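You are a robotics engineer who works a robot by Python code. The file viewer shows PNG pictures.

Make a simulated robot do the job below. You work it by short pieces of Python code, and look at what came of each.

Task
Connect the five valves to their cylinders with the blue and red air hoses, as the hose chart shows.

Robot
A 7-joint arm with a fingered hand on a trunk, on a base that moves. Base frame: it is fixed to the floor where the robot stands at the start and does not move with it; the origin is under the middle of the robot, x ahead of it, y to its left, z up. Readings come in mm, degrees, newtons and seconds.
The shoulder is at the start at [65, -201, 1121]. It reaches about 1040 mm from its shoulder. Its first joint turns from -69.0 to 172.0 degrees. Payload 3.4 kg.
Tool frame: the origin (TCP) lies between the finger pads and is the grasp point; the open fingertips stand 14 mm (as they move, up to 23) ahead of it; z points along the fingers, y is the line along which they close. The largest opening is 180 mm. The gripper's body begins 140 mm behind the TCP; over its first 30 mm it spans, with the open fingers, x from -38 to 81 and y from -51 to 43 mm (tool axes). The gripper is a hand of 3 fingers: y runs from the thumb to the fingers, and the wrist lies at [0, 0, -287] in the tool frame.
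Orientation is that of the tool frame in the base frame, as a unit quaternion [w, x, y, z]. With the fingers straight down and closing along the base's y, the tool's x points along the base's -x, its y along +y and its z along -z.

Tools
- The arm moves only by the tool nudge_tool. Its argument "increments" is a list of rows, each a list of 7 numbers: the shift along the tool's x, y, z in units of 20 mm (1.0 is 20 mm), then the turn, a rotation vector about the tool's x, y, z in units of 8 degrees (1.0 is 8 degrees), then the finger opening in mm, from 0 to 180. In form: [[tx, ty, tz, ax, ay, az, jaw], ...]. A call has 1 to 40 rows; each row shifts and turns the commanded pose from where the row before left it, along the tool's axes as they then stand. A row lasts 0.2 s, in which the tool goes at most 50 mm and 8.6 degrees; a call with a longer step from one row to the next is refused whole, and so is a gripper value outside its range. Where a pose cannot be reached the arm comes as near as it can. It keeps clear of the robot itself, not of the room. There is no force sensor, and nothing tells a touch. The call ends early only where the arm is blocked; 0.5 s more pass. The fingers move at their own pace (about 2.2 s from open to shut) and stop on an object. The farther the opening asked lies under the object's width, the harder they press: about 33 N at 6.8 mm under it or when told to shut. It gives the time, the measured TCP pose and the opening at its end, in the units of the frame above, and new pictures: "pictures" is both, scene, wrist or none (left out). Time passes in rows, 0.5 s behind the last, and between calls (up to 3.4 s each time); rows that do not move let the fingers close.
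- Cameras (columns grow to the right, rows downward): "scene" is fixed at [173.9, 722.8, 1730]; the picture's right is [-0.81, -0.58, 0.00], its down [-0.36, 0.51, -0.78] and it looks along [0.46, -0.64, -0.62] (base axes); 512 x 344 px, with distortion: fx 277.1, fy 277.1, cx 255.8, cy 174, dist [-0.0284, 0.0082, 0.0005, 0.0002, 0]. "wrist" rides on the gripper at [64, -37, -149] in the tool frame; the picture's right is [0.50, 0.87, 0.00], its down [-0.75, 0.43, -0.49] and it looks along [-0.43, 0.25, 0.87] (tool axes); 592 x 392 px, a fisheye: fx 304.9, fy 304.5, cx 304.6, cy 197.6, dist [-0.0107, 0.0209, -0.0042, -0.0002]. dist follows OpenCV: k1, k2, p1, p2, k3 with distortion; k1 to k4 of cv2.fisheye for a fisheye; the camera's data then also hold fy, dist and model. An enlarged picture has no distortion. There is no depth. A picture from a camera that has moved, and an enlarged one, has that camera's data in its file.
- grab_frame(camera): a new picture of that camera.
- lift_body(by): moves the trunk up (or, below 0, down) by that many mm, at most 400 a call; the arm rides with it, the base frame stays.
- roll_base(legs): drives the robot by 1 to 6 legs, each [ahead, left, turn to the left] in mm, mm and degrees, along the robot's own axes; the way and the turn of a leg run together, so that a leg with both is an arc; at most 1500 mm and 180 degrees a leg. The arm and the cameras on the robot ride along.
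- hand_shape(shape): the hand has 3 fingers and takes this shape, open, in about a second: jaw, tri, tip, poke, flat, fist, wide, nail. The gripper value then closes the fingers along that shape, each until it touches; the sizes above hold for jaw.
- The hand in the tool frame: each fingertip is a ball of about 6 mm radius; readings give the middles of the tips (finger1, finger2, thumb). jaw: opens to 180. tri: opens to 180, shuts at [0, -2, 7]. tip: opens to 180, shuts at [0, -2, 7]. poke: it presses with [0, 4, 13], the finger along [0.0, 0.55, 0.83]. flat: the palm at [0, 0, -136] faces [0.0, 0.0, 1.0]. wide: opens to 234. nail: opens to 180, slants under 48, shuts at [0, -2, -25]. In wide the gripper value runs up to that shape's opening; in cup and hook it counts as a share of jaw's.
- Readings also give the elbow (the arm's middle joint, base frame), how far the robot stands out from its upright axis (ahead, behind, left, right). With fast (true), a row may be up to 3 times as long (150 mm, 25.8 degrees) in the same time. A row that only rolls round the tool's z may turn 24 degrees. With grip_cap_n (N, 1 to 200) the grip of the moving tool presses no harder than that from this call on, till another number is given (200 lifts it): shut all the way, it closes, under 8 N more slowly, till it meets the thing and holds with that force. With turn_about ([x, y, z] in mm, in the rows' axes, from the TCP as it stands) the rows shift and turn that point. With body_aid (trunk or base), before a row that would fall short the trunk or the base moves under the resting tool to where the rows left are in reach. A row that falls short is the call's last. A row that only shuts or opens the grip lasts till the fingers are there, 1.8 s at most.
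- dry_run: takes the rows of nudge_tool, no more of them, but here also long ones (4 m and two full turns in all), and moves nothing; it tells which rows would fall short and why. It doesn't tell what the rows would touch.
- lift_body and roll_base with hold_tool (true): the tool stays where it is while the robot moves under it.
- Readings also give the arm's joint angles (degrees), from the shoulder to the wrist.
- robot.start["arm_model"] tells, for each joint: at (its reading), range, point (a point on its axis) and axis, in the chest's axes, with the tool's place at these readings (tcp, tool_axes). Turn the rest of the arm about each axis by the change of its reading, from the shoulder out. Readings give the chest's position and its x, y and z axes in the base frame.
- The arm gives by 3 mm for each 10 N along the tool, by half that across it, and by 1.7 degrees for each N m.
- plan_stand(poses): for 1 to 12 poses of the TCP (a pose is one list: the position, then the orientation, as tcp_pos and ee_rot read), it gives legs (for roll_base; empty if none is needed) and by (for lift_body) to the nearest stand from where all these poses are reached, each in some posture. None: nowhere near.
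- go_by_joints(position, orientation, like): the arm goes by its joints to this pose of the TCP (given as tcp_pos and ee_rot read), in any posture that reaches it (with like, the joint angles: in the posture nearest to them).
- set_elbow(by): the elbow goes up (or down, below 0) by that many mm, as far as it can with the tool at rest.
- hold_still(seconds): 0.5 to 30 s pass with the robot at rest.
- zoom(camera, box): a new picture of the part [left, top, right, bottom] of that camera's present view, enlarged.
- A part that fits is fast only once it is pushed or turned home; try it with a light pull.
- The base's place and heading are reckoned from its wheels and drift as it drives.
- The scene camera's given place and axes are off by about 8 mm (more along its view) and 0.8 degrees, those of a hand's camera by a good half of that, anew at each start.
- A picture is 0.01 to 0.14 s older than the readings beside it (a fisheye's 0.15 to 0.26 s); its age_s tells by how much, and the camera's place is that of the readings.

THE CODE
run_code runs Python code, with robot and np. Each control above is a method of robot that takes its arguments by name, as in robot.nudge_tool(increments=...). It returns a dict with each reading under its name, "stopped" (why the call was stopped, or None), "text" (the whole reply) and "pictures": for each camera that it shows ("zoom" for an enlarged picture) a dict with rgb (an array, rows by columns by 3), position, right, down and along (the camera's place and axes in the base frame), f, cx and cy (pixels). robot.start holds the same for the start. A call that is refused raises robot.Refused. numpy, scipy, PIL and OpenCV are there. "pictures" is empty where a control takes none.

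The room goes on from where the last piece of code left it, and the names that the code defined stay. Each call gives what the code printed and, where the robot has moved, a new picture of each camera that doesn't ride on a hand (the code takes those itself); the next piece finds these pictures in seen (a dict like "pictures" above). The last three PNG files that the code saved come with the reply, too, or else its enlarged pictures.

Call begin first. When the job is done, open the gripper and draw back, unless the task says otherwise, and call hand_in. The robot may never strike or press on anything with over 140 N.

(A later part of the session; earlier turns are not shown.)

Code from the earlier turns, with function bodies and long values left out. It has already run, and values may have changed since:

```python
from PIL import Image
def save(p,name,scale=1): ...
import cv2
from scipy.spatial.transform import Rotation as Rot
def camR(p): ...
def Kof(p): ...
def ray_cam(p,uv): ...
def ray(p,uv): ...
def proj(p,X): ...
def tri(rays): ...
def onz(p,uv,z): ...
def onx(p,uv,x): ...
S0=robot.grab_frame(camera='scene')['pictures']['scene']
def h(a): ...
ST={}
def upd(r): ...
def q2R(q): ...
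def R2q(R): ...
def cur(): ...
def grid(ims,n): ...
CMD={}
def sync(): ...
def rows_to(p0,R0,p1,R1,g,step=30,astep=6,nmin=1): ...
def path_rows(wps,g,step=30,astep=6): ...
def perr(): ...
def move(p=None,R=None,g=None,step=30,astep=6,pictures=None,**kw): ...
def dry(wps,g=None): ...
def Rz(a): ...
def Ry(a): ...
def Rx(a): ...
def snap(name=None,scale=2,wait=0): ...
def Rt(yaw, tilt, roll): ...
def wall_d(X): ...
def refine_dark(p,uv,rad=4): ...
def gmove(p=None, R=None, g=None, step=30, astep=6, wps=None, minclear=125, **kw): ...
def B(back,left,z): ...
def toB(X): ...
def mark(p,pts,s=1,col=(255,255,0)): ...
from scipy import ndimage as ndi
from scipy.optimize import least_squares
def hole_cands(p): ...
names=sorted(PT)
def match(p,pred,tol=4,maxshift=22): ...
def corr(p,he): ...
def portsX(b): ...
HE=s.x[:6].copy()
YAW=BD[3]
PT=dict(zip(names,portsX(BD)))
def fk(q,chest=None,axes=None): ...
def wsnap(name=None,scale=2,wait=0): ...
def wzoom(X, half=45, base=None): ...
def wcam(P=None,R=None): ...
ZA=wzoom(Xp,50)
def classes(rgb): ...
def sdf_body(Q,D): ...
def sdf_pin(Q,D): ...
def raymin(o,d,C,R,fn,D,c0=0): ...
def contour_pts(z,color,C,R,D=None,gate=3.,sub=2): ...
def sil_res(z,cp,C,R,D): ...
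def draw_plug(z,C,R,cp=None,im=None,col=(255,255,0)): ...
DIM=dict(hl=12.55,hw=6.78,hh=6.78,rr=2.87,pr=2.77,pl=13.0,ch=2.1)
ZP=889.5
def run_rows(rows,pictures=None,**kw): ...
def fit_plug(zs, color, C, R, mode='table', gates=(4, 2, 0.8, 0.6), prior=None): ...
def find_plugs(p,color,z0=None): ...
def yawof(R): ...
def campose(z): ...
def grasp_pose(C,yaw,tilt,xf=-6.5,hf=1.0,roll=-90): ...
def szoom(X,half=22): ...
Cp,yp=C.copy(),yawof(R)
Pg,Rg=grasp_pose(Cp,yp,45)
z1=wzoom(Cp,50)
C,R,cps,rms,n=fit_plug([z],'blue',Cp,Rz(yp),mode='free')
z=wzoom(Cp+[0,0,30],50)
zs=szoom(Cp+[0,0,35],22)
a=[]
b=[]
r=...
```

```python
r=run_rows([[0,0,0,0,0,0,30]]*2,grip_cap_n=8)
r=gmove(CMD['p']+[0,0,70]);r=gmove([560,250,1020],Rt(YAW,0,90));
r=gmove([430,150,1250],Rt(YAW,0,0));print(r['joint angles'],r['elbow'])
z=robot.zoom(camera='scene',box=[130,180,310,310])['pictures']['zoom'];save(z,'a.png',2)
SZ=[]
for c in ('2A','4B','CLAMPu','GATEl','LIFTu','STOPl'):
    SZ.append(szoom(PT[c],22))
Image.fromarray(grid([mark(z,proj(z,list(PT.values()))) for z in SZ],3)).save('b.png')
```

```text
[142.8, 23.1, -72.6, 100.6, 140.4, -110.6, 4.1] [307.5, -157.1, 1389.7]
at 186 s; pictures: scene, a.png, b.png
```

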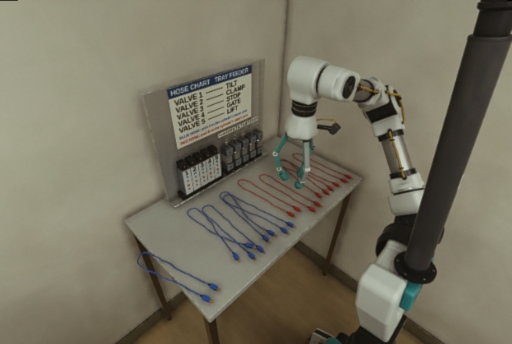

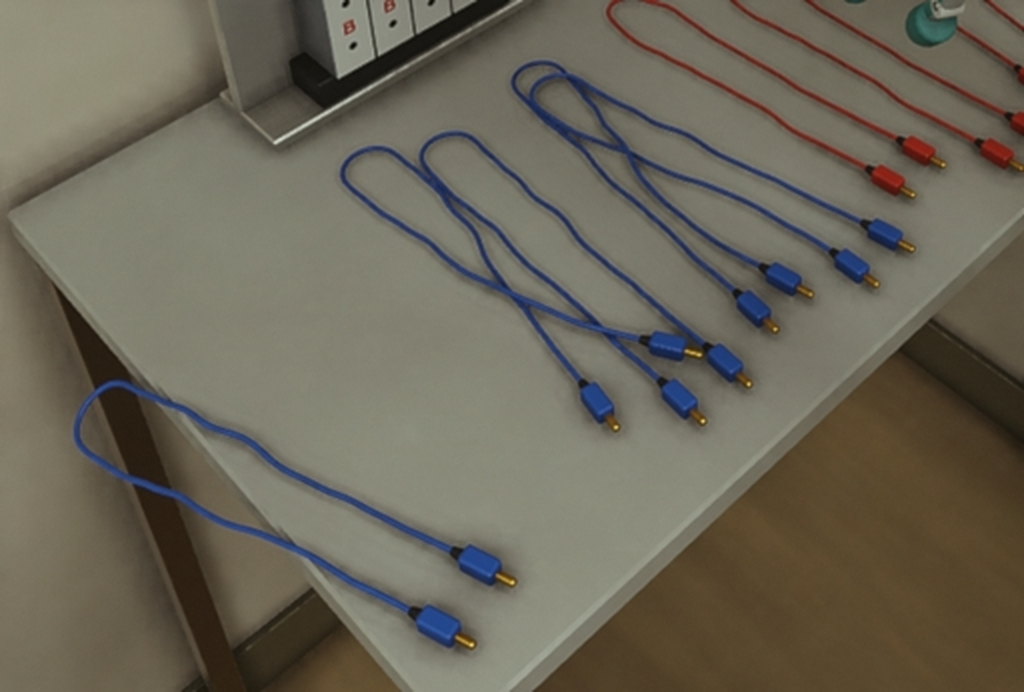

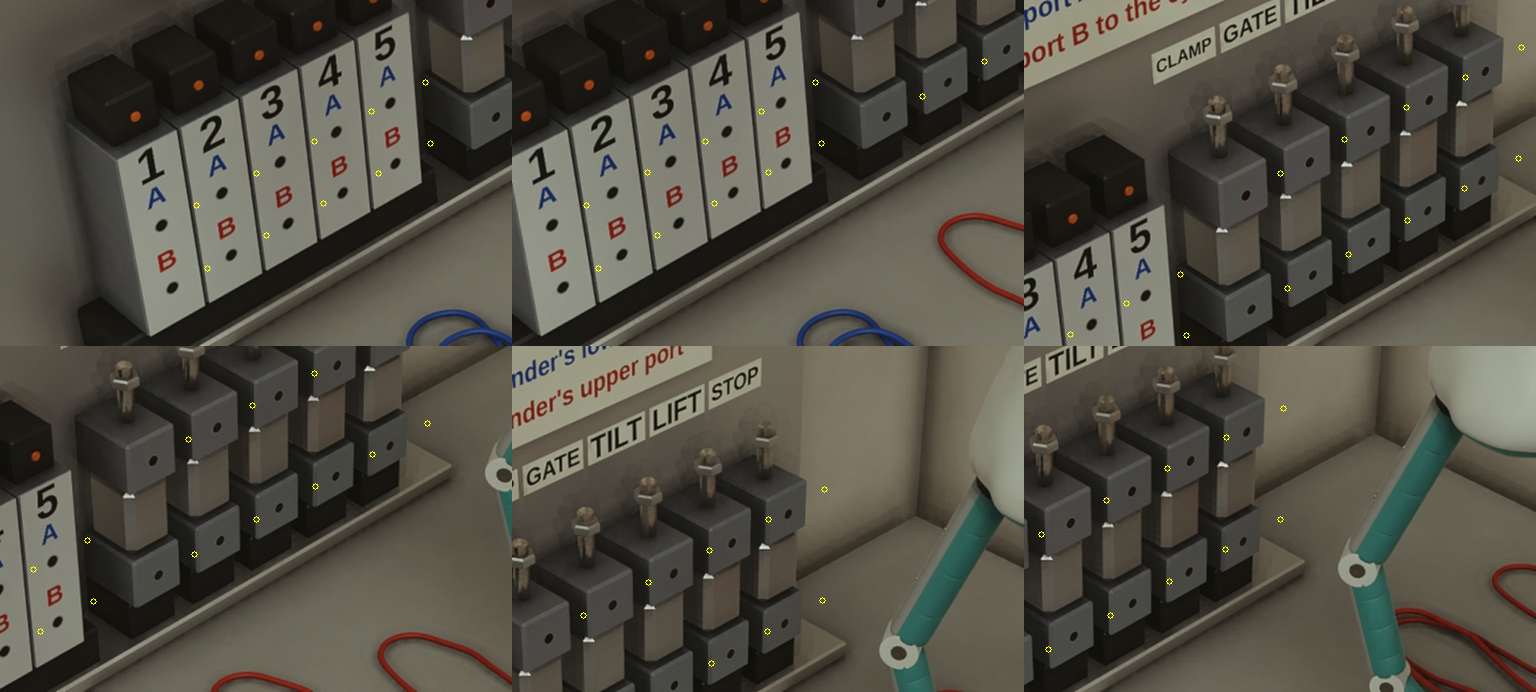

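```python
def gmove(p=None,R=None,g=None,step=30,astep=6,wps=None,minclear=118,**kw):
    if wps is None: wps=[(CMD['p'] if p is None else p, CMD['R'] if R is None else R)]
    if g is None:g=CMD['g']
    rows=path_rows(wps,g,step,astep); r=None
    while rows:
        d=wall_d(ST['elbow']);ez=ST['elbow'][2]
        n=int(np.clip(min((d-minclear)/30,(ez-1020)/25),1,12))
        r=run_rows(rows[:n],**kw);rows=rows[n:]
        d2=wall_d(ST['elbow'])
        if d2<minclear and d2<d-1.5: raise RuntimeError('elbow near wall %s %.0f'%(ST['elbow'],d2))
        if ST['elbow'][2]<1030 and ST['elbow'][2]<ez-1.5: raise RuntimeError('elbow low %s'%(ST['elbow'],))
    return r
SUR=[];PL=[]
gmove(g=180)
for left in (420,280,140,0,-140):
    r=gmove(B(345,left,1010),Rt(YAW,0,30));p=wsnap(wait=0.6);SUR.append(p);print(left,r['joint angles'],round(wall_d(r['elbow'])))
    for col in('blue','red'):
        for C0,y0 in find_plugs(p,col):
            uv=proj(p,C0)
            if abs(uv[0]-305)>135 or any(np.linalg.norm(q['C']-C0)<12 for q in PL): continue
            z=wzoom(C0+Rz(y0)@[4,0,0],42);C,R,cps,rms,n=fit_plug([z],col,C0,Rz(y0))
            print(col,C,round(yawof(R),1),round(rms,2),n)
            if rms<0.2 and n[0][0]>60: PL.append(dict(col=col,C=C,R=R))
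Image.fromarray(grid([p['rgb'] for p in SUR],2)).save('a.png')
```

```text
Traceback (most recent call last):
  File "code34", line 17, in <module>
    r=gmove(B(345,left,1010),Rt(YAW,0,30));p=wsnap(wait=0.6);SUR.append(p);print(left,r['joint angles'],round(wall_d(r['elbow'])))
  File "code34", line 9, in gmove
    r=run_rows(rows[:n],**kw);rows=rows[n:]
  File "code26", line 12, in run_rows
    e=perr(); sync(); raise RuntimeError('stopped: '+str(e)+r['text'])
                      ^^^^^^^^^^^^^^^^^^^^^^^^^^^^^^^^^^^^^^^^^^^^^^^^
RuntimeError: stopped: (array([ -6.65, -14.38,   9.3 ]), array([0.04, 0.11, 1.08]))clock: 192.3
tcp_pos: [612.3, 443.5, 1019.3]
ee_rot: [-0.001, 0.327, 0.945, 0.0]
grip_width: 179.8
shape: jaw
fingertips: [[84.2, 48.4, 6.7], [-84.5, 48.0, 7.3], [-0.3, -96.5, 6.9]]
joint angles: [122.9, -23.2, -83.5, 58.6, 109.8, -98.3, 23.2]
elbow: [424.5, 128.6, 1245.0]
out of reach, approached as far as the arm can: row 8 (row 8: joint 2 at its end (1 is at the shoulder); short by 20.0 mm and 1.0 degrees)
joints allow a turn about the tool's z of: [150.0, -190.0]
trunk travel left (down, up): [-235.0, 307.0]
robot x, y, heading: [53.2, 211.3, -9.3]
stands out: [620.0, 277.0, 411.0, 278.0]
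chest position: [103.7, 203.5, 1110.4]
chest axes: [[0.9719, -0.1618, -0.1709], [0.1643, 0.9864, 0.0002], [0.1685, -0.0282, 0.9853]]
at 192 s; pictures: scene
```

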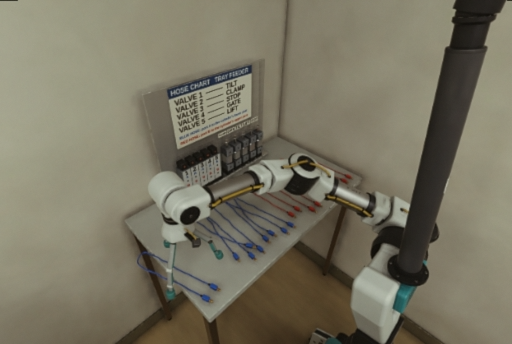

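```python
def survey_here():
    p=wsnap(wait=0.6);SUR.append(p);print(ST['joint angles'],round(wall_d(ST['elbow'])))
    for col in('blue','red'):
        for C0,y0 in find_plugs(p,col):
            uv=proj(p,C0)
            if abs(uv[0]-305)>135 or any(np.linalg.norm(q['C']-C0)<12 for q in PL): continue
            z=wzoom(C0+Rz(y0)@[4,0,0],42);C,R,cps,rms,n=fit_plug([z],col,C0,Rz(y0))
            print(col,C,round(yawof(R),1),round(rms,2),n)
            if rms<0.2 and n[0][0]>60: PL.append(dict(col=col,C=C,R=R))
survey_here()
for left in (230,90,-50,-160):
    r=gmove(B(345,left,1010),Rt(YAW,0,30));survey_here()
Image.fromarray(grid([p['rgb'] for p in SUR],2)).save('a.png')
```

```text
[122.8, -23.4, -83.6, 58.4, 109.8, -98.3, 23.1] 643
blue [546.93 449.01 889.61] -171.9 0.11 [(79, 69)]
blue [552.97 406.   889.57] -172.0 0.09 [(159, 66)]
[119.5, 5.7, -85.5, 95.2, 111.1, -94.5, 30.8] 452
blue [522.42 233.48 889.53] 167.6 0.07 [(184, 71)]
blue [513.9  191.01 889.54] 167.9 0.07 [(168, 88)]
blue [566.13 268.8  889.65] 160.8 0.1 [(161, 73)]
[118.6, 25.6, -84.6, 110.8, 111.8, -96.5, 27.0] 321
blue [486.65  63.31 889.6 ] 169.7 0.09 [(129, 67)]
blue [481.94  21.77 889.57] 178.9 0.08 [(167, 60)]
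blue [524.44 139.57 889.66] 164.8 0.09 [(174, 97)]
blue [521.71 103.7  889.73] 179.1 0.1 [(152, 73)]
[115.2, 44.3, -82.9, 118.6, 110.2, -100.8, 16.7] 211
red [ 450.41 -108.99  889.51] 171.5 0.09 [(125, 63)]
red [507.61 -31.26 889.49] 174.7 0.1 [(193, 97)]
red [503.46 -74.35 889.47] 174.5 0.11 [(129, 22)]
[112.3, 57.2, -78.6, 119.4, 108.4, -106.3, 5.3] 152
red [ 443.53 -153.15  889.48] 170.8 0.15 [(104, 9)]
red [ 463.72 -208.18  889.5 ] 160.3 0.09 [(120, 59)]
at 203 s; pictures: scene, a.png
```

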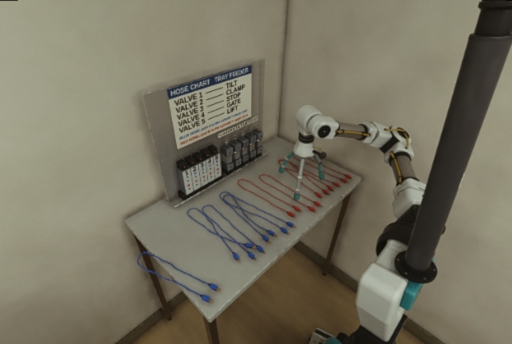

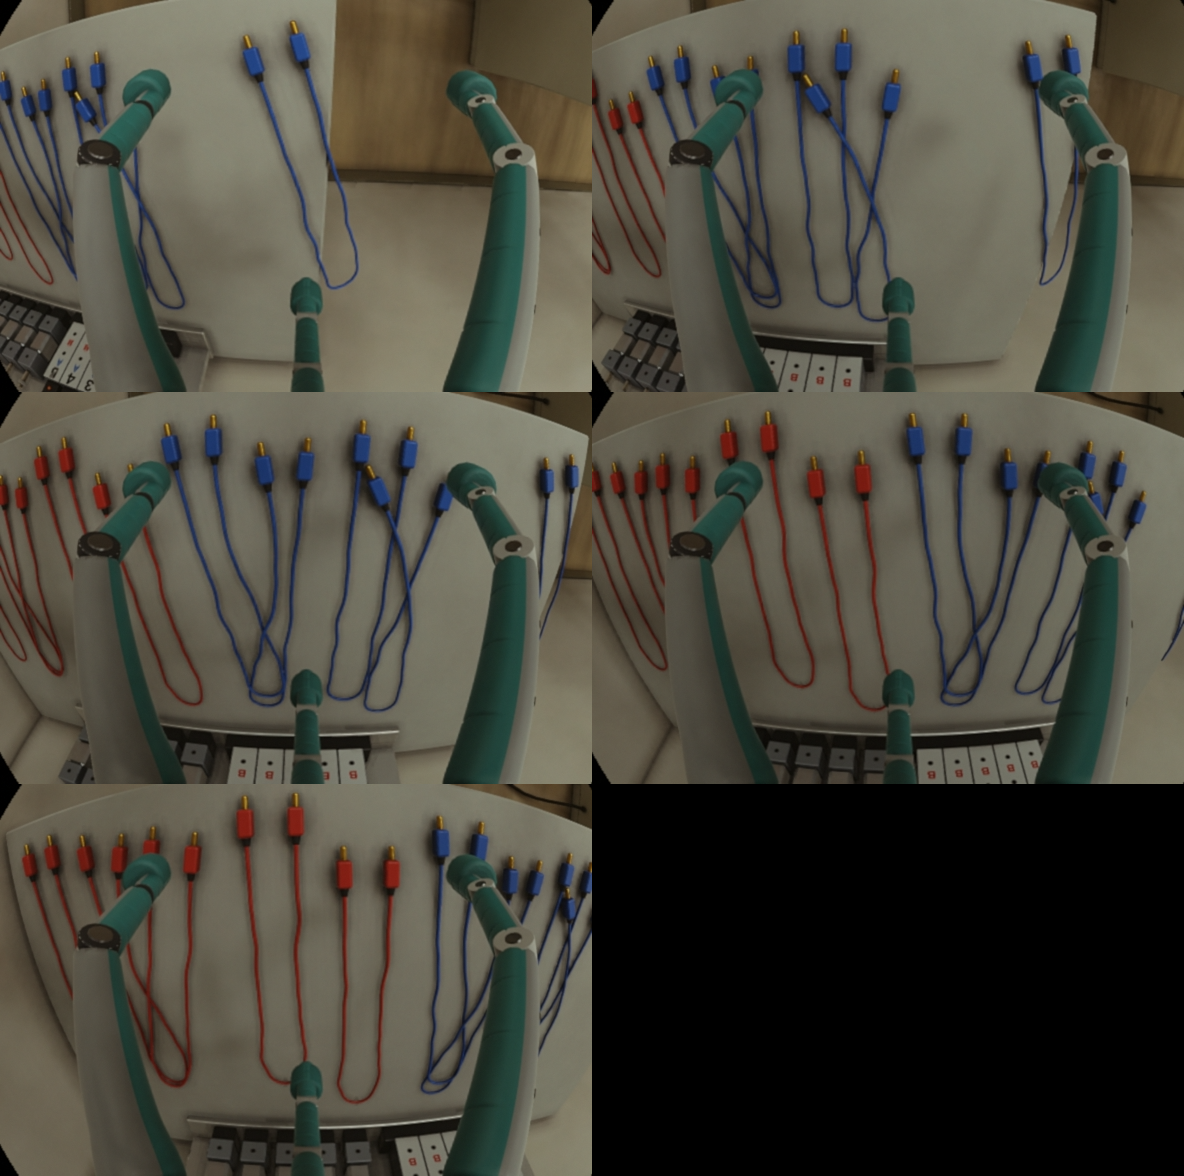

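```python
r=gmove(wps=[(B(345,50,1150),Rt(YAW,0,30)),([400,100,1330],Rt(YAW,0,30))],g=20)
zz=szoom(PL[-3]['C'],20);a=zz['rgb'].reshape(-1,3)
print(ZA['rgb'][200,315],ZA['rgb'][230,300],ZA['rgb'][350,285],ZA['rgb'][350,235])
# ports
obs=[]
def refine_hole_z(z,uv,rad):
    return refine_dark(z,uv,rad)
for z in SZ:
    pr=proj(z,np.array([PT[n] for n in names]))+[-35,21]
    g=ndi.gaussian_filter(z['rgb'].astype(float).mean(2),2)
    for n,u in zip(names,pr):
        if not(22<u[0]<490 and 22<u[1]<324): continue
        x0,y0=int(u[0]),int(u[1]);w=g[y0-8:y0+9,x0-8:x0+9];iy,ix=np.unravel_index(w.argmin(),w.shape)
        obs.append((z,n,refine_dark(z,(x0-8+ix,y0-8+iy),10)))
def res(x): return np.concatenate([proj(corr(z,x),PT[n])-u for z,n,u in obs]+[x/np.array([8,8,12,1,1,1])*0.3])
s=least_squares(res,np.zeros(6),loss='soft_l1',f_scale=0.5);print(s.x,np.sqrt(np.mean(s.fun**2)),len(obs))
SE=s.x.copy();SE0=SE.copy();SC=corr(S0,SE)
def uncorr(q,he):
    q=dict(q);R=camR(q)@Rot.from_rotvec(np.radians(he[3:6])).as_matrix().T;q['position']=q['position']-R@he[:3];q['right'],q['down'],q['along']=R.T;return q
PZ=[szoom(q['C'],14) for q in PL]
Image.fromarray(grid([draw_plug(z,q['C'],q['R'])[50:300,100:400] for z,q in zip(PZ,PL)],5)).save('a.png')
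```

```text
[98 63 16] [91 59 14] [ 31  59 116] [24 32 57]
[ -2.69  -7.21 -10.82   0.26   1.11  -0.34] 0.16969347270666982 58
at 213 s; pictures: scene, a.png
```

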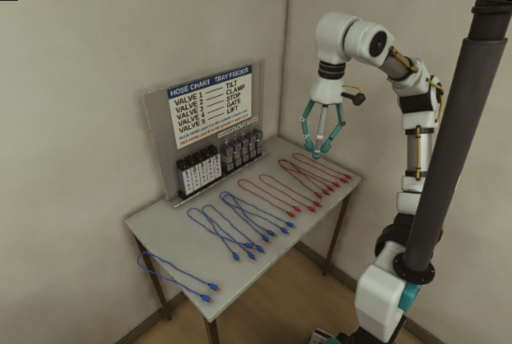

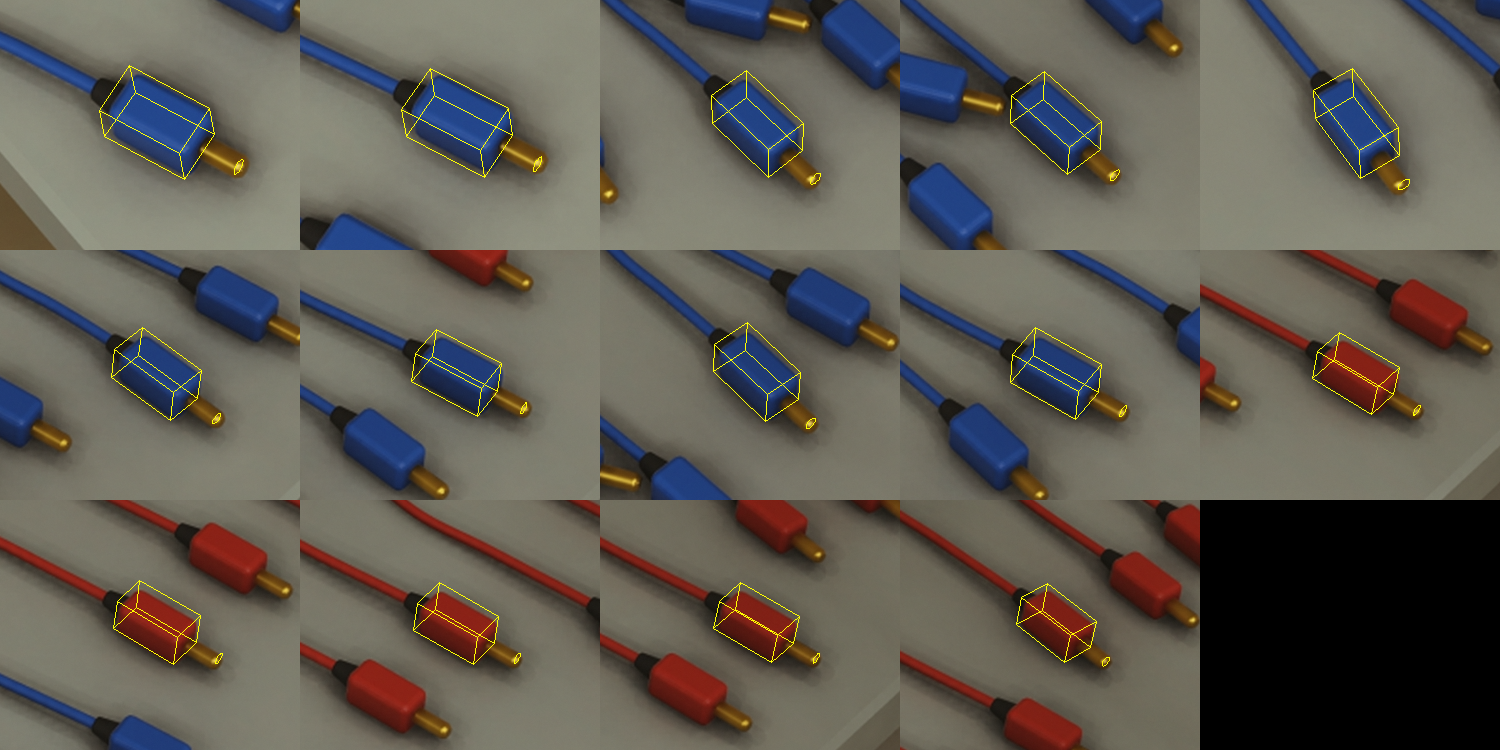

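```python
def classes(rgb):
    f=cv2.GaussianBlur(rgb.astype(np.float32),(0,0),0.8);r,g,b=f[...,0],f[...,1],f[...,2];mx=f.max(2)+1e-3
    blue=(b-np.maximum(r,g*0.85))/(mx+8)
    red=(r-g)/(mx+8); yel=(g-b)/(r-b+1e-3).clip(1,None)
    sat=(r-b)/(mx+8)
    teal=(np.minimum(g,b*1.25)-r)/(mx+8)
    Tm=(teal>0.15)&(g>b*0.93)
    return dict(blue=(blue>0.17)&~Tm,red=(red>0.3)&(yel<0.3),gold=(sat>0.42)&(yel>0.36)&(r>g),teal=Tm,dark=(mx<42))
def showcl(z):
    cl=classes(z['rgb']);im=z['rgb']//2
    for k,c in(('blue',(0,0,255)),('red',(255,0,0)),('gold',(255,255,0)),('teal',(0,160,160))): im[cl[k]]=c
    return im
PZ0=[uncorr(z,SE) for z in PZ]
cps=[contour_pts(z,q['col'],q['C'],q['R'],gate=2,sub=4) for z,q in zip(PZ,PL)]
def res(x):
    out=[(proj(corr(z,x),PT[n])-u)/0.2 for z,n,u in obs]+[x/np.array([8,8,12,1,1,1])]
    for z,q,cp in zip(PZ0,PL,cps):
        e=sil_res(corr(z,x),cp,q['C'],q['R'],DIM);out.append(e/0.6/np.sqrt(len(e)/3))
    return np.concatenate(out)
s=least_squares(res,SE,loss='soft_l1');print(s.x,np.sqrt(np.mean(s.fun[:116]**2))*.2);SE=s.x.copy();SC=corr(S0,SE)
for z,q in list(zip(PZ0,PL))[::2]:
    C,R,cp,rms,n=fit_plug([corr(z,SE)],q['col'],q['C'],q['R'],gates=(2,1));print(C-q['C'],round(yawof(R)-yawof(q['R']),1),round(rms,2),n)
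Image.fromarray(grid([showcl(PZ[-2]),showcl(PZ[3])],2)).save('a.png')
# side view of a finger: tool z perpendicular to the line of sight
r=gmove([430,330,1300],Rt(YAW,0,30),g=11);print(r['joint angles'],r['fingertips'])
upd(robot.hold_still(seconds=1));FS=szoom(cur()[0]+[0,0,30],36);save(FS,'b.png',2)
P_,R_=cur();FW=wzoom(P_+R_@[0,0,-5],75);save(FW,'c.png',2)
```

```text
[ -4.77  -8.94 -10.31   0.19   1.2   -0.41] 0.18488142022199114
[-0.9  -0.8   0.05] 0.9 0.23 [(76, 34)]
[-0.26  0.8   0.03] 0.9 0.24 [(54, 18)]
[0.03 1.03 0.03] 0.6 0.21 [(62, 31)]
[-1.55 -0.3   0.03] 1.0 0.21 [(52, 26)]
[-1.24  0.35  0.04] -359.0 0.2 [(56, 28)]
[-0.85  1.54  0.04] 1.2 0.3 [(50, 22)]
[-0.9   0.99  0.04] 1.8 0.29 [(53, 22)]
[156.0, -3.6, -78.9, 70.8, 145.1, -109.1, 30.1] [[10.0, 5.9, 8.0], [-10.5, 5.3, 6.4], [-0.1, -12.1, 6.3]]
at 218 s; pictures: scene, a.png, b.png, c.png
```

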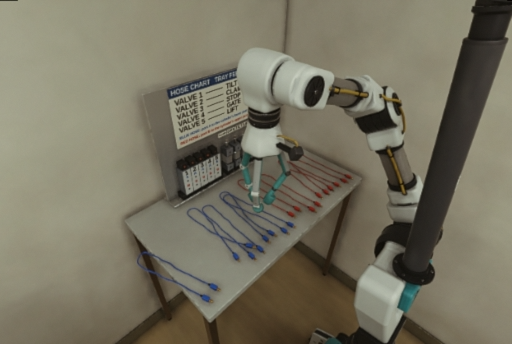

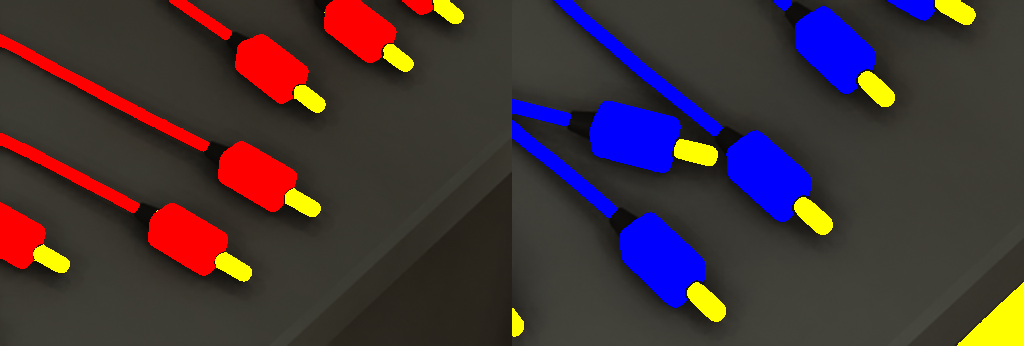

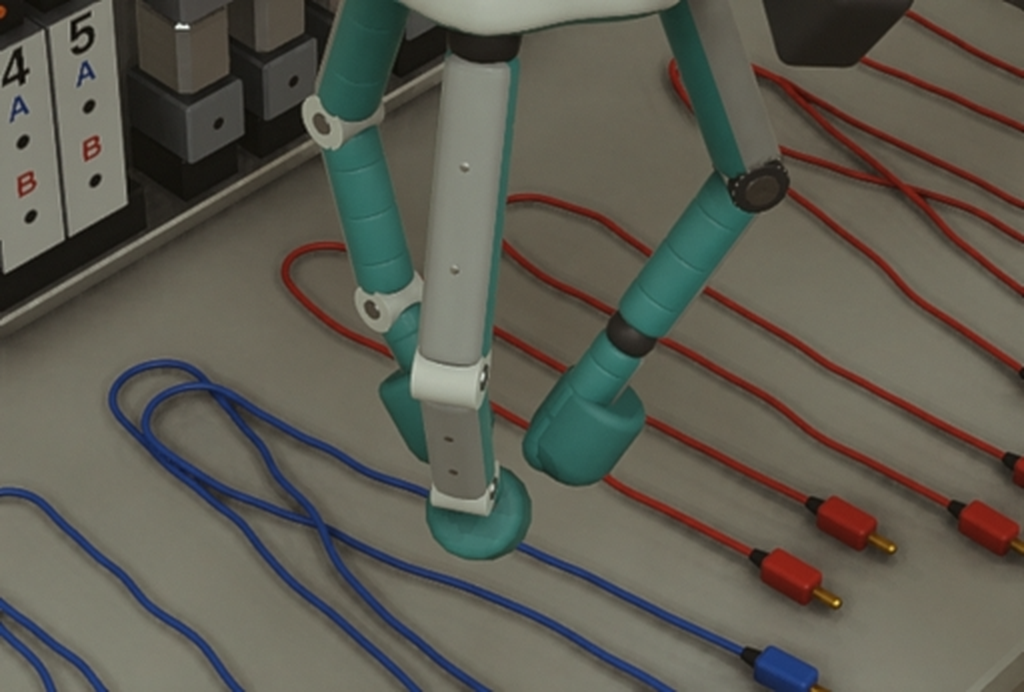

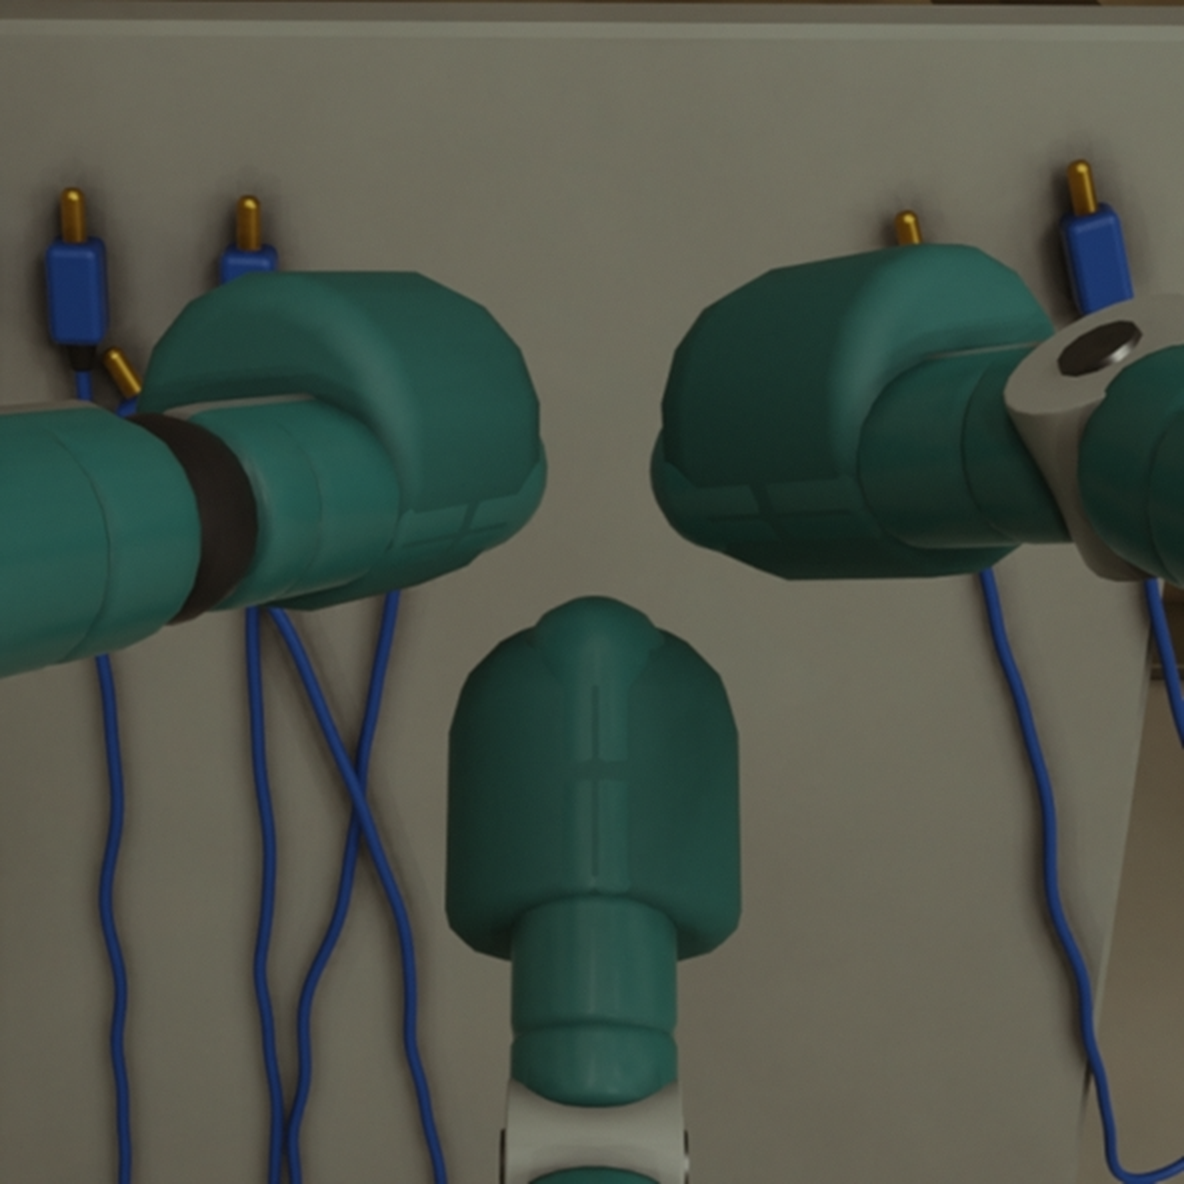

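```python
Pc,Rc=campose(FW);print(Pc-FW['tcp'],FW['f'])
def circ(im,z,X,rad,col=(255,255,0),s=2):
    u=proj(z,X);d=X-z['position'];n=d/np.linalg.norm(d);a=np.cross(n,[0.3,0.5,0.8]);a/=np.linalg.norm(a);b=np.cross(n,a)
    t=np.linspace(0,2*np.pi,40);uu=proj(z,X+rad*(np.outer(np.cos(t),a)+np.outer(np.sin(t),b)))
    cv2.polylines(im,[np.round((uu+.5)*s-.5).astype(np.int32)],True,col,1)
tips=np.array([[11.5*np.cos(np.radians(a)),11.5*np.sin(np.radians(a)),7] for a in(30,150,-90)])
ims=[]
for z in(FW,FS):
    im=cv2.resize(z['rgb'],None,fx=2,fy=2)
    for t in tips: circ(im,z,Pc+Rc@t,6)
    ims.append(im)
Image.fromarray(ims[0]).save('a.png');Image.fromarray(ims[1]).save('b.png')
# joints on the finger's own plane
def onplane(z,uv,ang,off=0):
    o,d=ray(z,uv);o=Rc.T@(o-Pc);d=Rc.T@d;n=np.array([-np.sin(np.radians(ang)),np.cos(np.radians(ang)),0]);e=np.array([np.cos(np.radians(ang)),np.sin(np.radians(ang)),0])
    X=o+d*(off-o@n)/(d@n);return np.array([X@e,X[2]])
print('thumb distal',onplane(FS,h((632,334)),-90),'mid',onplane(FS,h((757,183)),-90),'ball',onplane(FS,h((546,448)),-90),'pad outer',onplane(FS,h((640,425)),-90),onplane(FS,h((590,483)),-90))
```

```text
[ 0.76 -0.5   0.19] 1136.4
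thumb distal [ 30.45 -26.07] mid [ 58.58 -66.52] ball [10.22  6.68] pad outer [34.49  4.77] [22.38 21.74]
at 218 s; pictures: a.png, b.png
```

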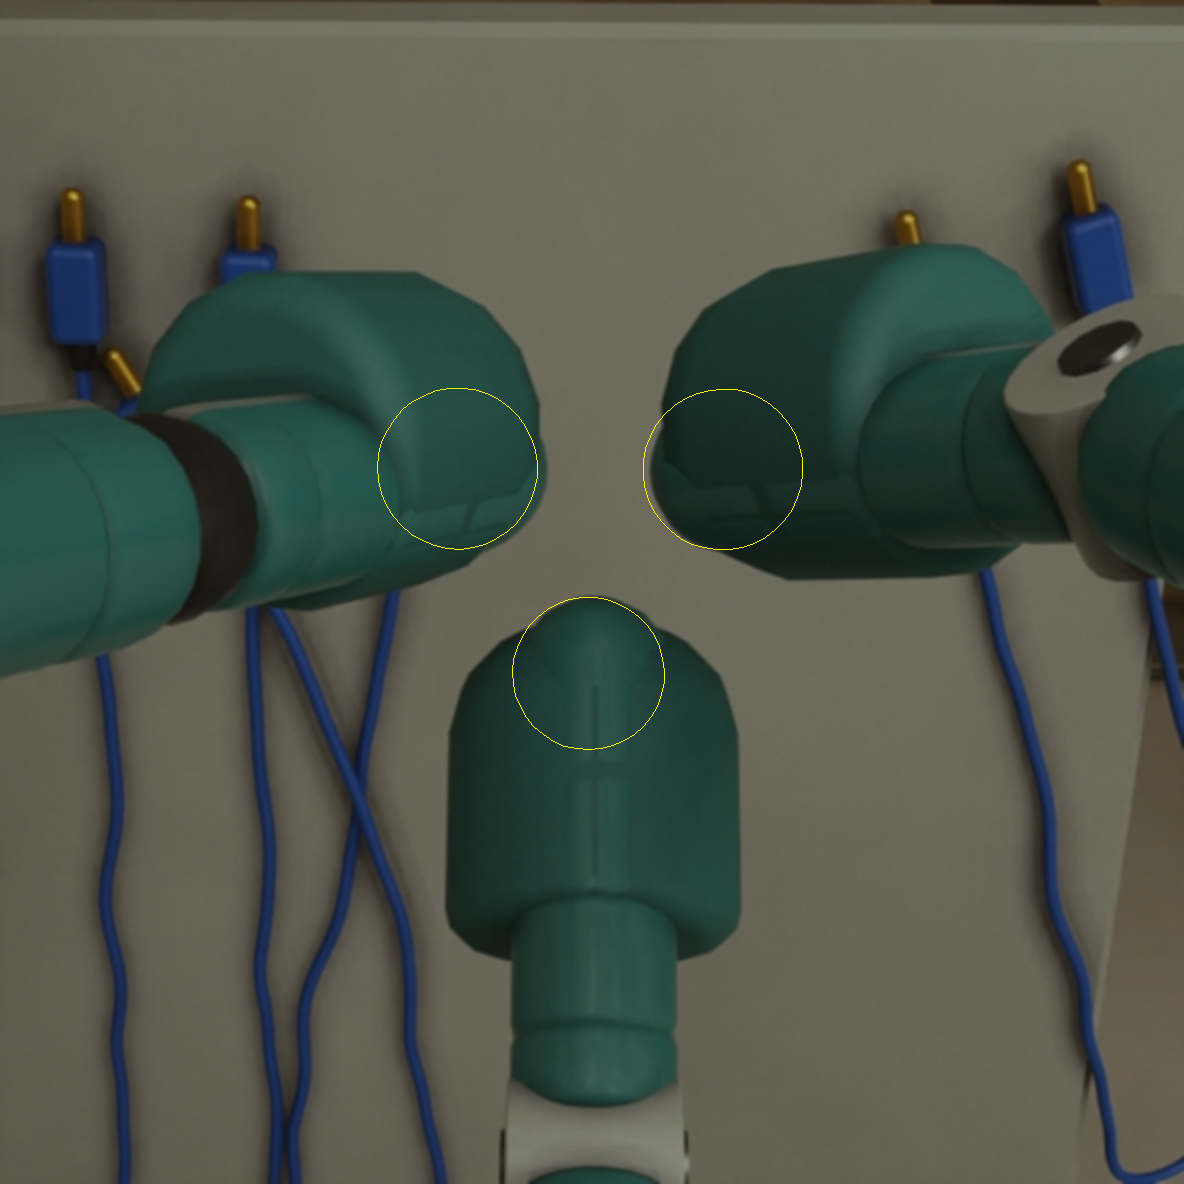

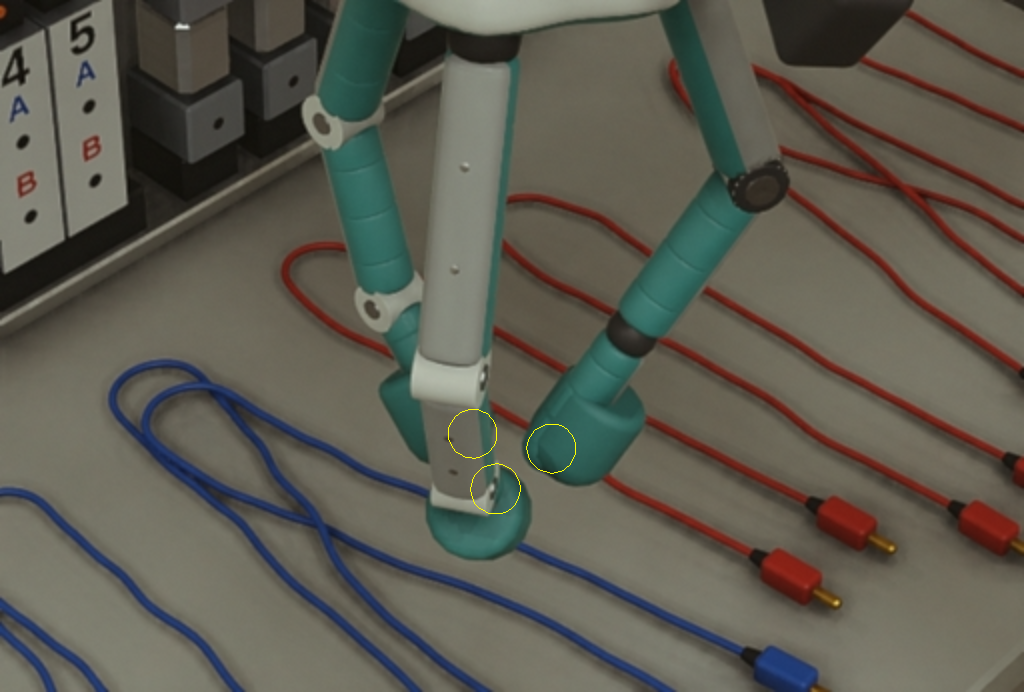

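```python
Ct=B(250,300,ZP);Pg,Rg=grasp_pose(Ct,YAW,50,hf=0)
r=gmove(wps=[(Pg+[-60,0,200],Rt(YAW,20,-30)),(Pg+[0,0,60],Rg),(Pg+[0,0,14],Rg)],g=18);print(r['joint angles'],r['elbow'])
upd(robot.hold_still(seconds=0.5))
def tipview(half=50):
    P_,R_=cur();b=wcam(P_,R_);uv=np.array([305.,160.])
    z=dict(robot.zoom(camera='wrist',box=[uv[0]-half,uv[1]-half,uv[0]+half,uv[1]+half])['pictures']['zoom']);z['tcp'],z['R']=cur();z['tips']=np.array(ST['fingertips'])
    return corr(z,HE)
z0=tipview();off=campose(z0)[0]-CMD['p'];print(off);m0=classes(z0['rgb'])['teal'];ims=[z0['rgb']]
for dz in (10,8,6,4,2,0,-1,-2,-3,-4):
    r=move(Pg-off+[0,0,dz],Rg);z=tipview();m=classes(z['rgb'])['teal'];ch=int((m^m0).sum())
    print(dz,campose(z)[0]-Pg,z['tcp']-Pg,r['fingertips'],ch);ims.append(z['rgb'])
    if ch>6000 or (campose(z)[0]-Pg)[2]-dz>3: break
save(szoom(Ct,20),'b.png',2)
Image.fromarray(grid([ims[0],ims[-1]],2)).save('a.png')
r=move(Pg-off+[0,0,15],Rg)
```

```text
[126.7, -10.9, -120.0, 110.6, 59.8, -75.9, -48.8] [427.6, 44.0, 1284.2]
[-2.38  2.45 -0.37]
10 [ 0.22 -0.66 10.21] [ 0.2  -1.   10.63] [[12.9, 8.4, 6.4], [-13.2, 7.8, 6.8], [0.4, -15.7, 6.8]] 343
8 [-1.25 -1.41  8.58] [-0.3  -0.5   8.93] [[12.9, 8.4, 6.4], [-13.2, 7.8, 6.8], [0.4, -15.7, 6.8]] 388
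6 [0.03 0.74 5.24] [-1.   -0.5   5.83] [[12.9, 8.4, 6.4], [-13.2, 7.8, 6.8], [0.4, -15.7, 6.8]] 428
4 [ 0.42 -0.08  4.78] [-1.1  -1.    3.33] [[12.9, 8.4, 6.4], [-13.2, 7.8, 6.8], [0.4, -15.7, 6.8]] 418
2 [ 1.26 -1.61  2.2 ] [ 0.6  -1.2   2.23] [[12.9, 8.4, 6.4], [-13.2, 7.8, 6.8], [0.4, -15.7, 6.8]] 478
0 [ 1.81 -0.79 -0.55] [-0.1   0.4   1.03] [[12.9, 8.4, 6.4], [-13.2, 7.8, 6.8], [0.4, -15.7, 6.8]] 541
-1 [-0.73 -1.6  -1.2 ] [-0.6  -0.6  -0.17] [[12.9, 8.4, 6.4], [-13.2, 7.8, 6.8], [0.4, -15.7, 6.8]] 705
-2 [ 0.4  -0.54 -1.38] [ 0.6  -1.3  -2.67] [[12.9, 8.4, 6.4], [-13.2, 7.8, 6.8], [0.4, -15.7, 6.8]] 948
-3 [ 0.21 -0.79 -2.93] [ 0.4  -0.9  -1.67] [[12.6, 6.6, 6.9], [-12.8, 7.0, 7.1], [0.4, -15.7, 6.8]] 1388
-4 [ 0.21 -0.41 -3.48] [-1.4  -2.4  -3.57] [[13.0, 6.8, 7.0], [-12.6, 5.9, 7.1], [0.4, -15.7, 6.8]] 8969
at 232 s; pictures: scene, b.png, a.png
```

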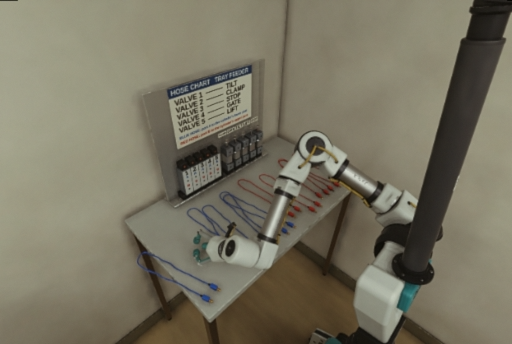

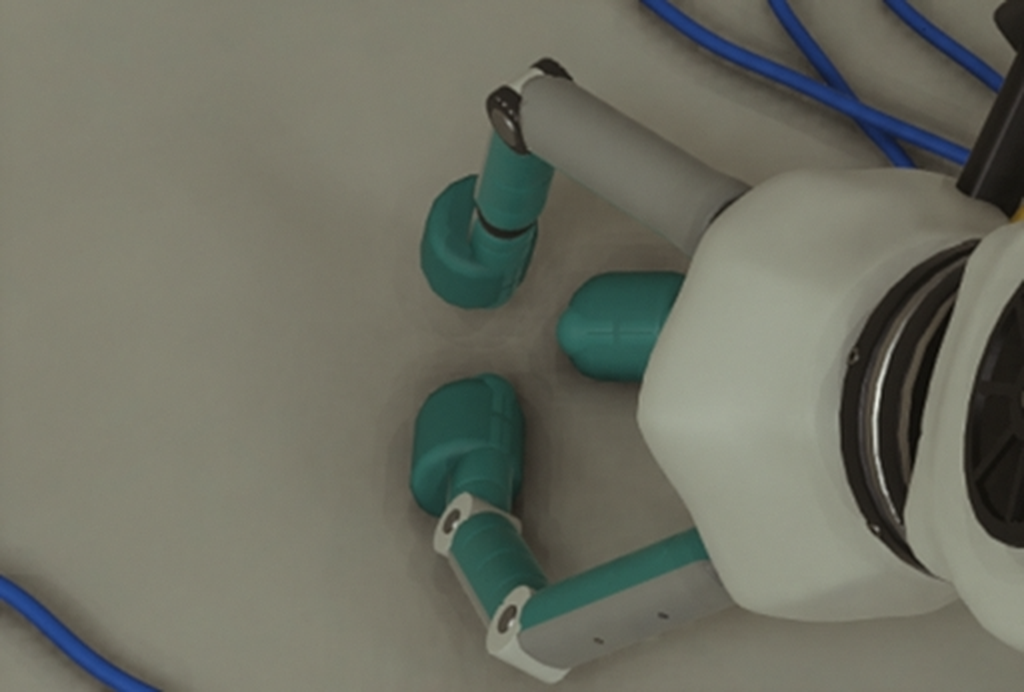

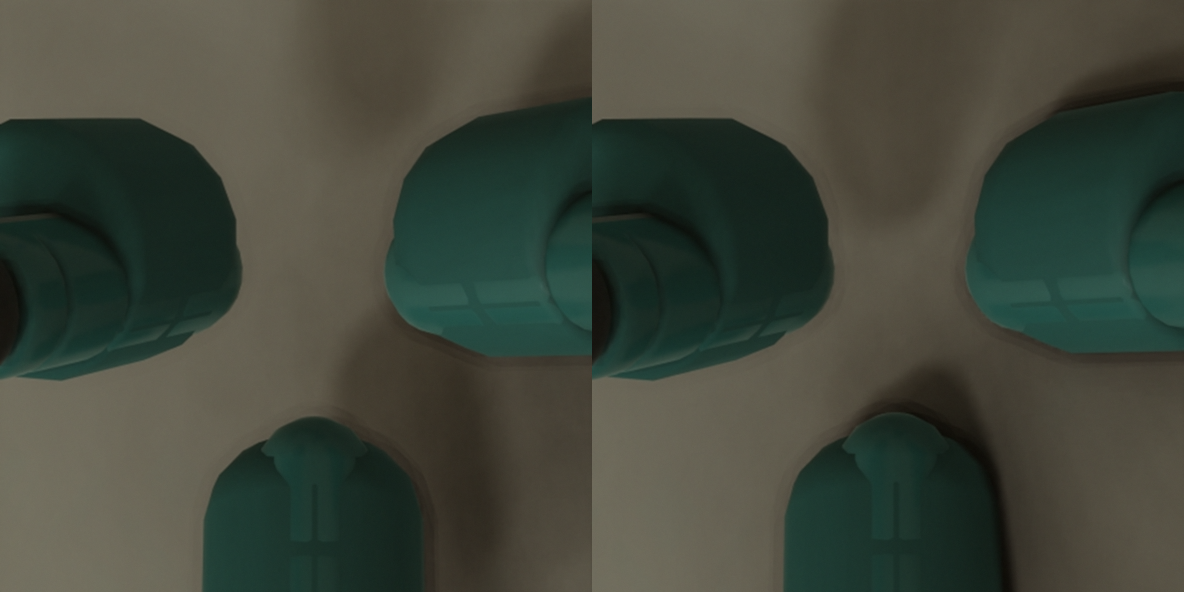

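```python
def meas(z=None):
    # best estimate of the TCP position: mean of the reading and of the camera's place
    if z is None: z=tipview()
    P,R=campose(z);return 0.6*P+0.4*z['tcp'],R
TOFF=np.array([0.3,0.5,0.])  # where the tips really stand in the tool frame, as the wrist camera sees them
def grasp_pose(C,yaw,tilt,xf=-6.5,hf=-2.0,roll=-90):
    R=Rt(yaw,tilt,roll);pin=C+Rz(yaw)@np.array([xf,0,hf])
    loc=Rz(-roll)@np.array([6.5,0,7.])+TOFF
    return pin-R@loc,R
q=PL[4];Cp=q['C'].copy();Cp[2]=ZP;yp=yawof(q['R']);print(Cp,yp)
Pg,Rg=grasp_pose(Cp,yp,50)
gmove(CMD['p']+[-20,0,90],g=24)
wps=[([600,280,1000],Rt(YAW,0,-90)),([600,280,1000],Rt(YAW-90,0,-90)),([600,280,990],Rt(yp,0,-90)),(Pg+[0,0,70],Rg),(Pg,Rg)]
print(dry(wps)['text'])
```

```text
[566.13 268.8  889.5 ] 160.8247882761758
every row is in reach
fingertips at the last pose, as now bent (base frame): [[577.0, 282.0, 886.0], [565.0, 252.0, 885.0], [555.0, 272.0, 906.0]]
at 234 s; pictures: scene
```

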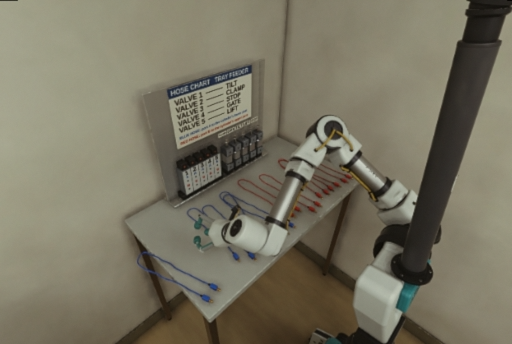

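```python
def approach(Cp,yp,col,tilt,xf=-6.5,hf=-2.0,g=24,roll=-90,hover=20):
    Pg,Rg=grasp_pose(Cp,yp,tilt,xf,hf,roll)
    gmove(Pg+[0,0,hover],Rg,g=g);upd(robot.hold_still(seconds=0.5))
    z=wzoom(Cp,50);C,R,cps,rms,n=fit_plug([z],col,Cp,Rz(yp));C[2]=ZP
    print('plug',C,round(yawof(R),1),round(rms,2),n)
    Pg,Rg=grasp_pose(C,yawof(R),tilt,xf,hf,roll)
    off=campose(z)[0]-CMD['p']
    return C,yawof(R),Pg,Rg,off,draw_plug(z,C,R,cps[0])
r=gmove(wps=wps[:4]);print(r['joint angles'],r['elbow'])
Cp,yp,Pg,Rg,off,im0=approach(Cp,yp,'blue',50)
r=move(Pg-off+[0,0,5],Rg,step=8);z=tipview();e=meas(z)[0]-(Pg+[0,0,5]);print(e);off=off+0.7*e
r=move(Pg-off+[0,0,1],Rg,g=24,step=3)
r=move(Pg-off,Rg,g=17,step=3);z=tipview();print(meas(z)[0]-Pg,r['fingertips'])
r=run_rows([[0,0,0,0,0,0,5]]*4,grip_cap_n=8);print(r['grip_width'],r['fingertips'])
r=upd(robot.hold_still(seconds=1));print(r['grip_width'],r['fingertips']);z2=tipview()
Image.fromarray(grid([im0,z['rgb'],z2['rgb']],3)).save('a.png');save(szoom(Cp+[0,0,10],20),'b.png',2)
```

```text
[111.1, -4.8, -96.3, 49.0, 150.6, -111.6, 73.4] [463.1, 4.2, 1184.9]
plug [567.4  269.98 889.5 ] 160.6 0.12 [(104, 46)]
[1.69 0.4  1.55]
[ 0.1   0.13 -0.39] [[10.3, 3.4, 5.9], [-12.5, 4.1, 6.5], [-0.6, -10.0, 5.9]]
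12.7 [[12.1, 5.7, 5.9], [-10.2, 3.7, 7.2], [-0.3, -8.0, 5.2]]
12.7 [[11.9, 4.7, 7.3], [-10.2, 3.7, 7.2], [-0.3, -8.0, 5.2]]
at 253 s; pictures: scene, a.png, b.png
```

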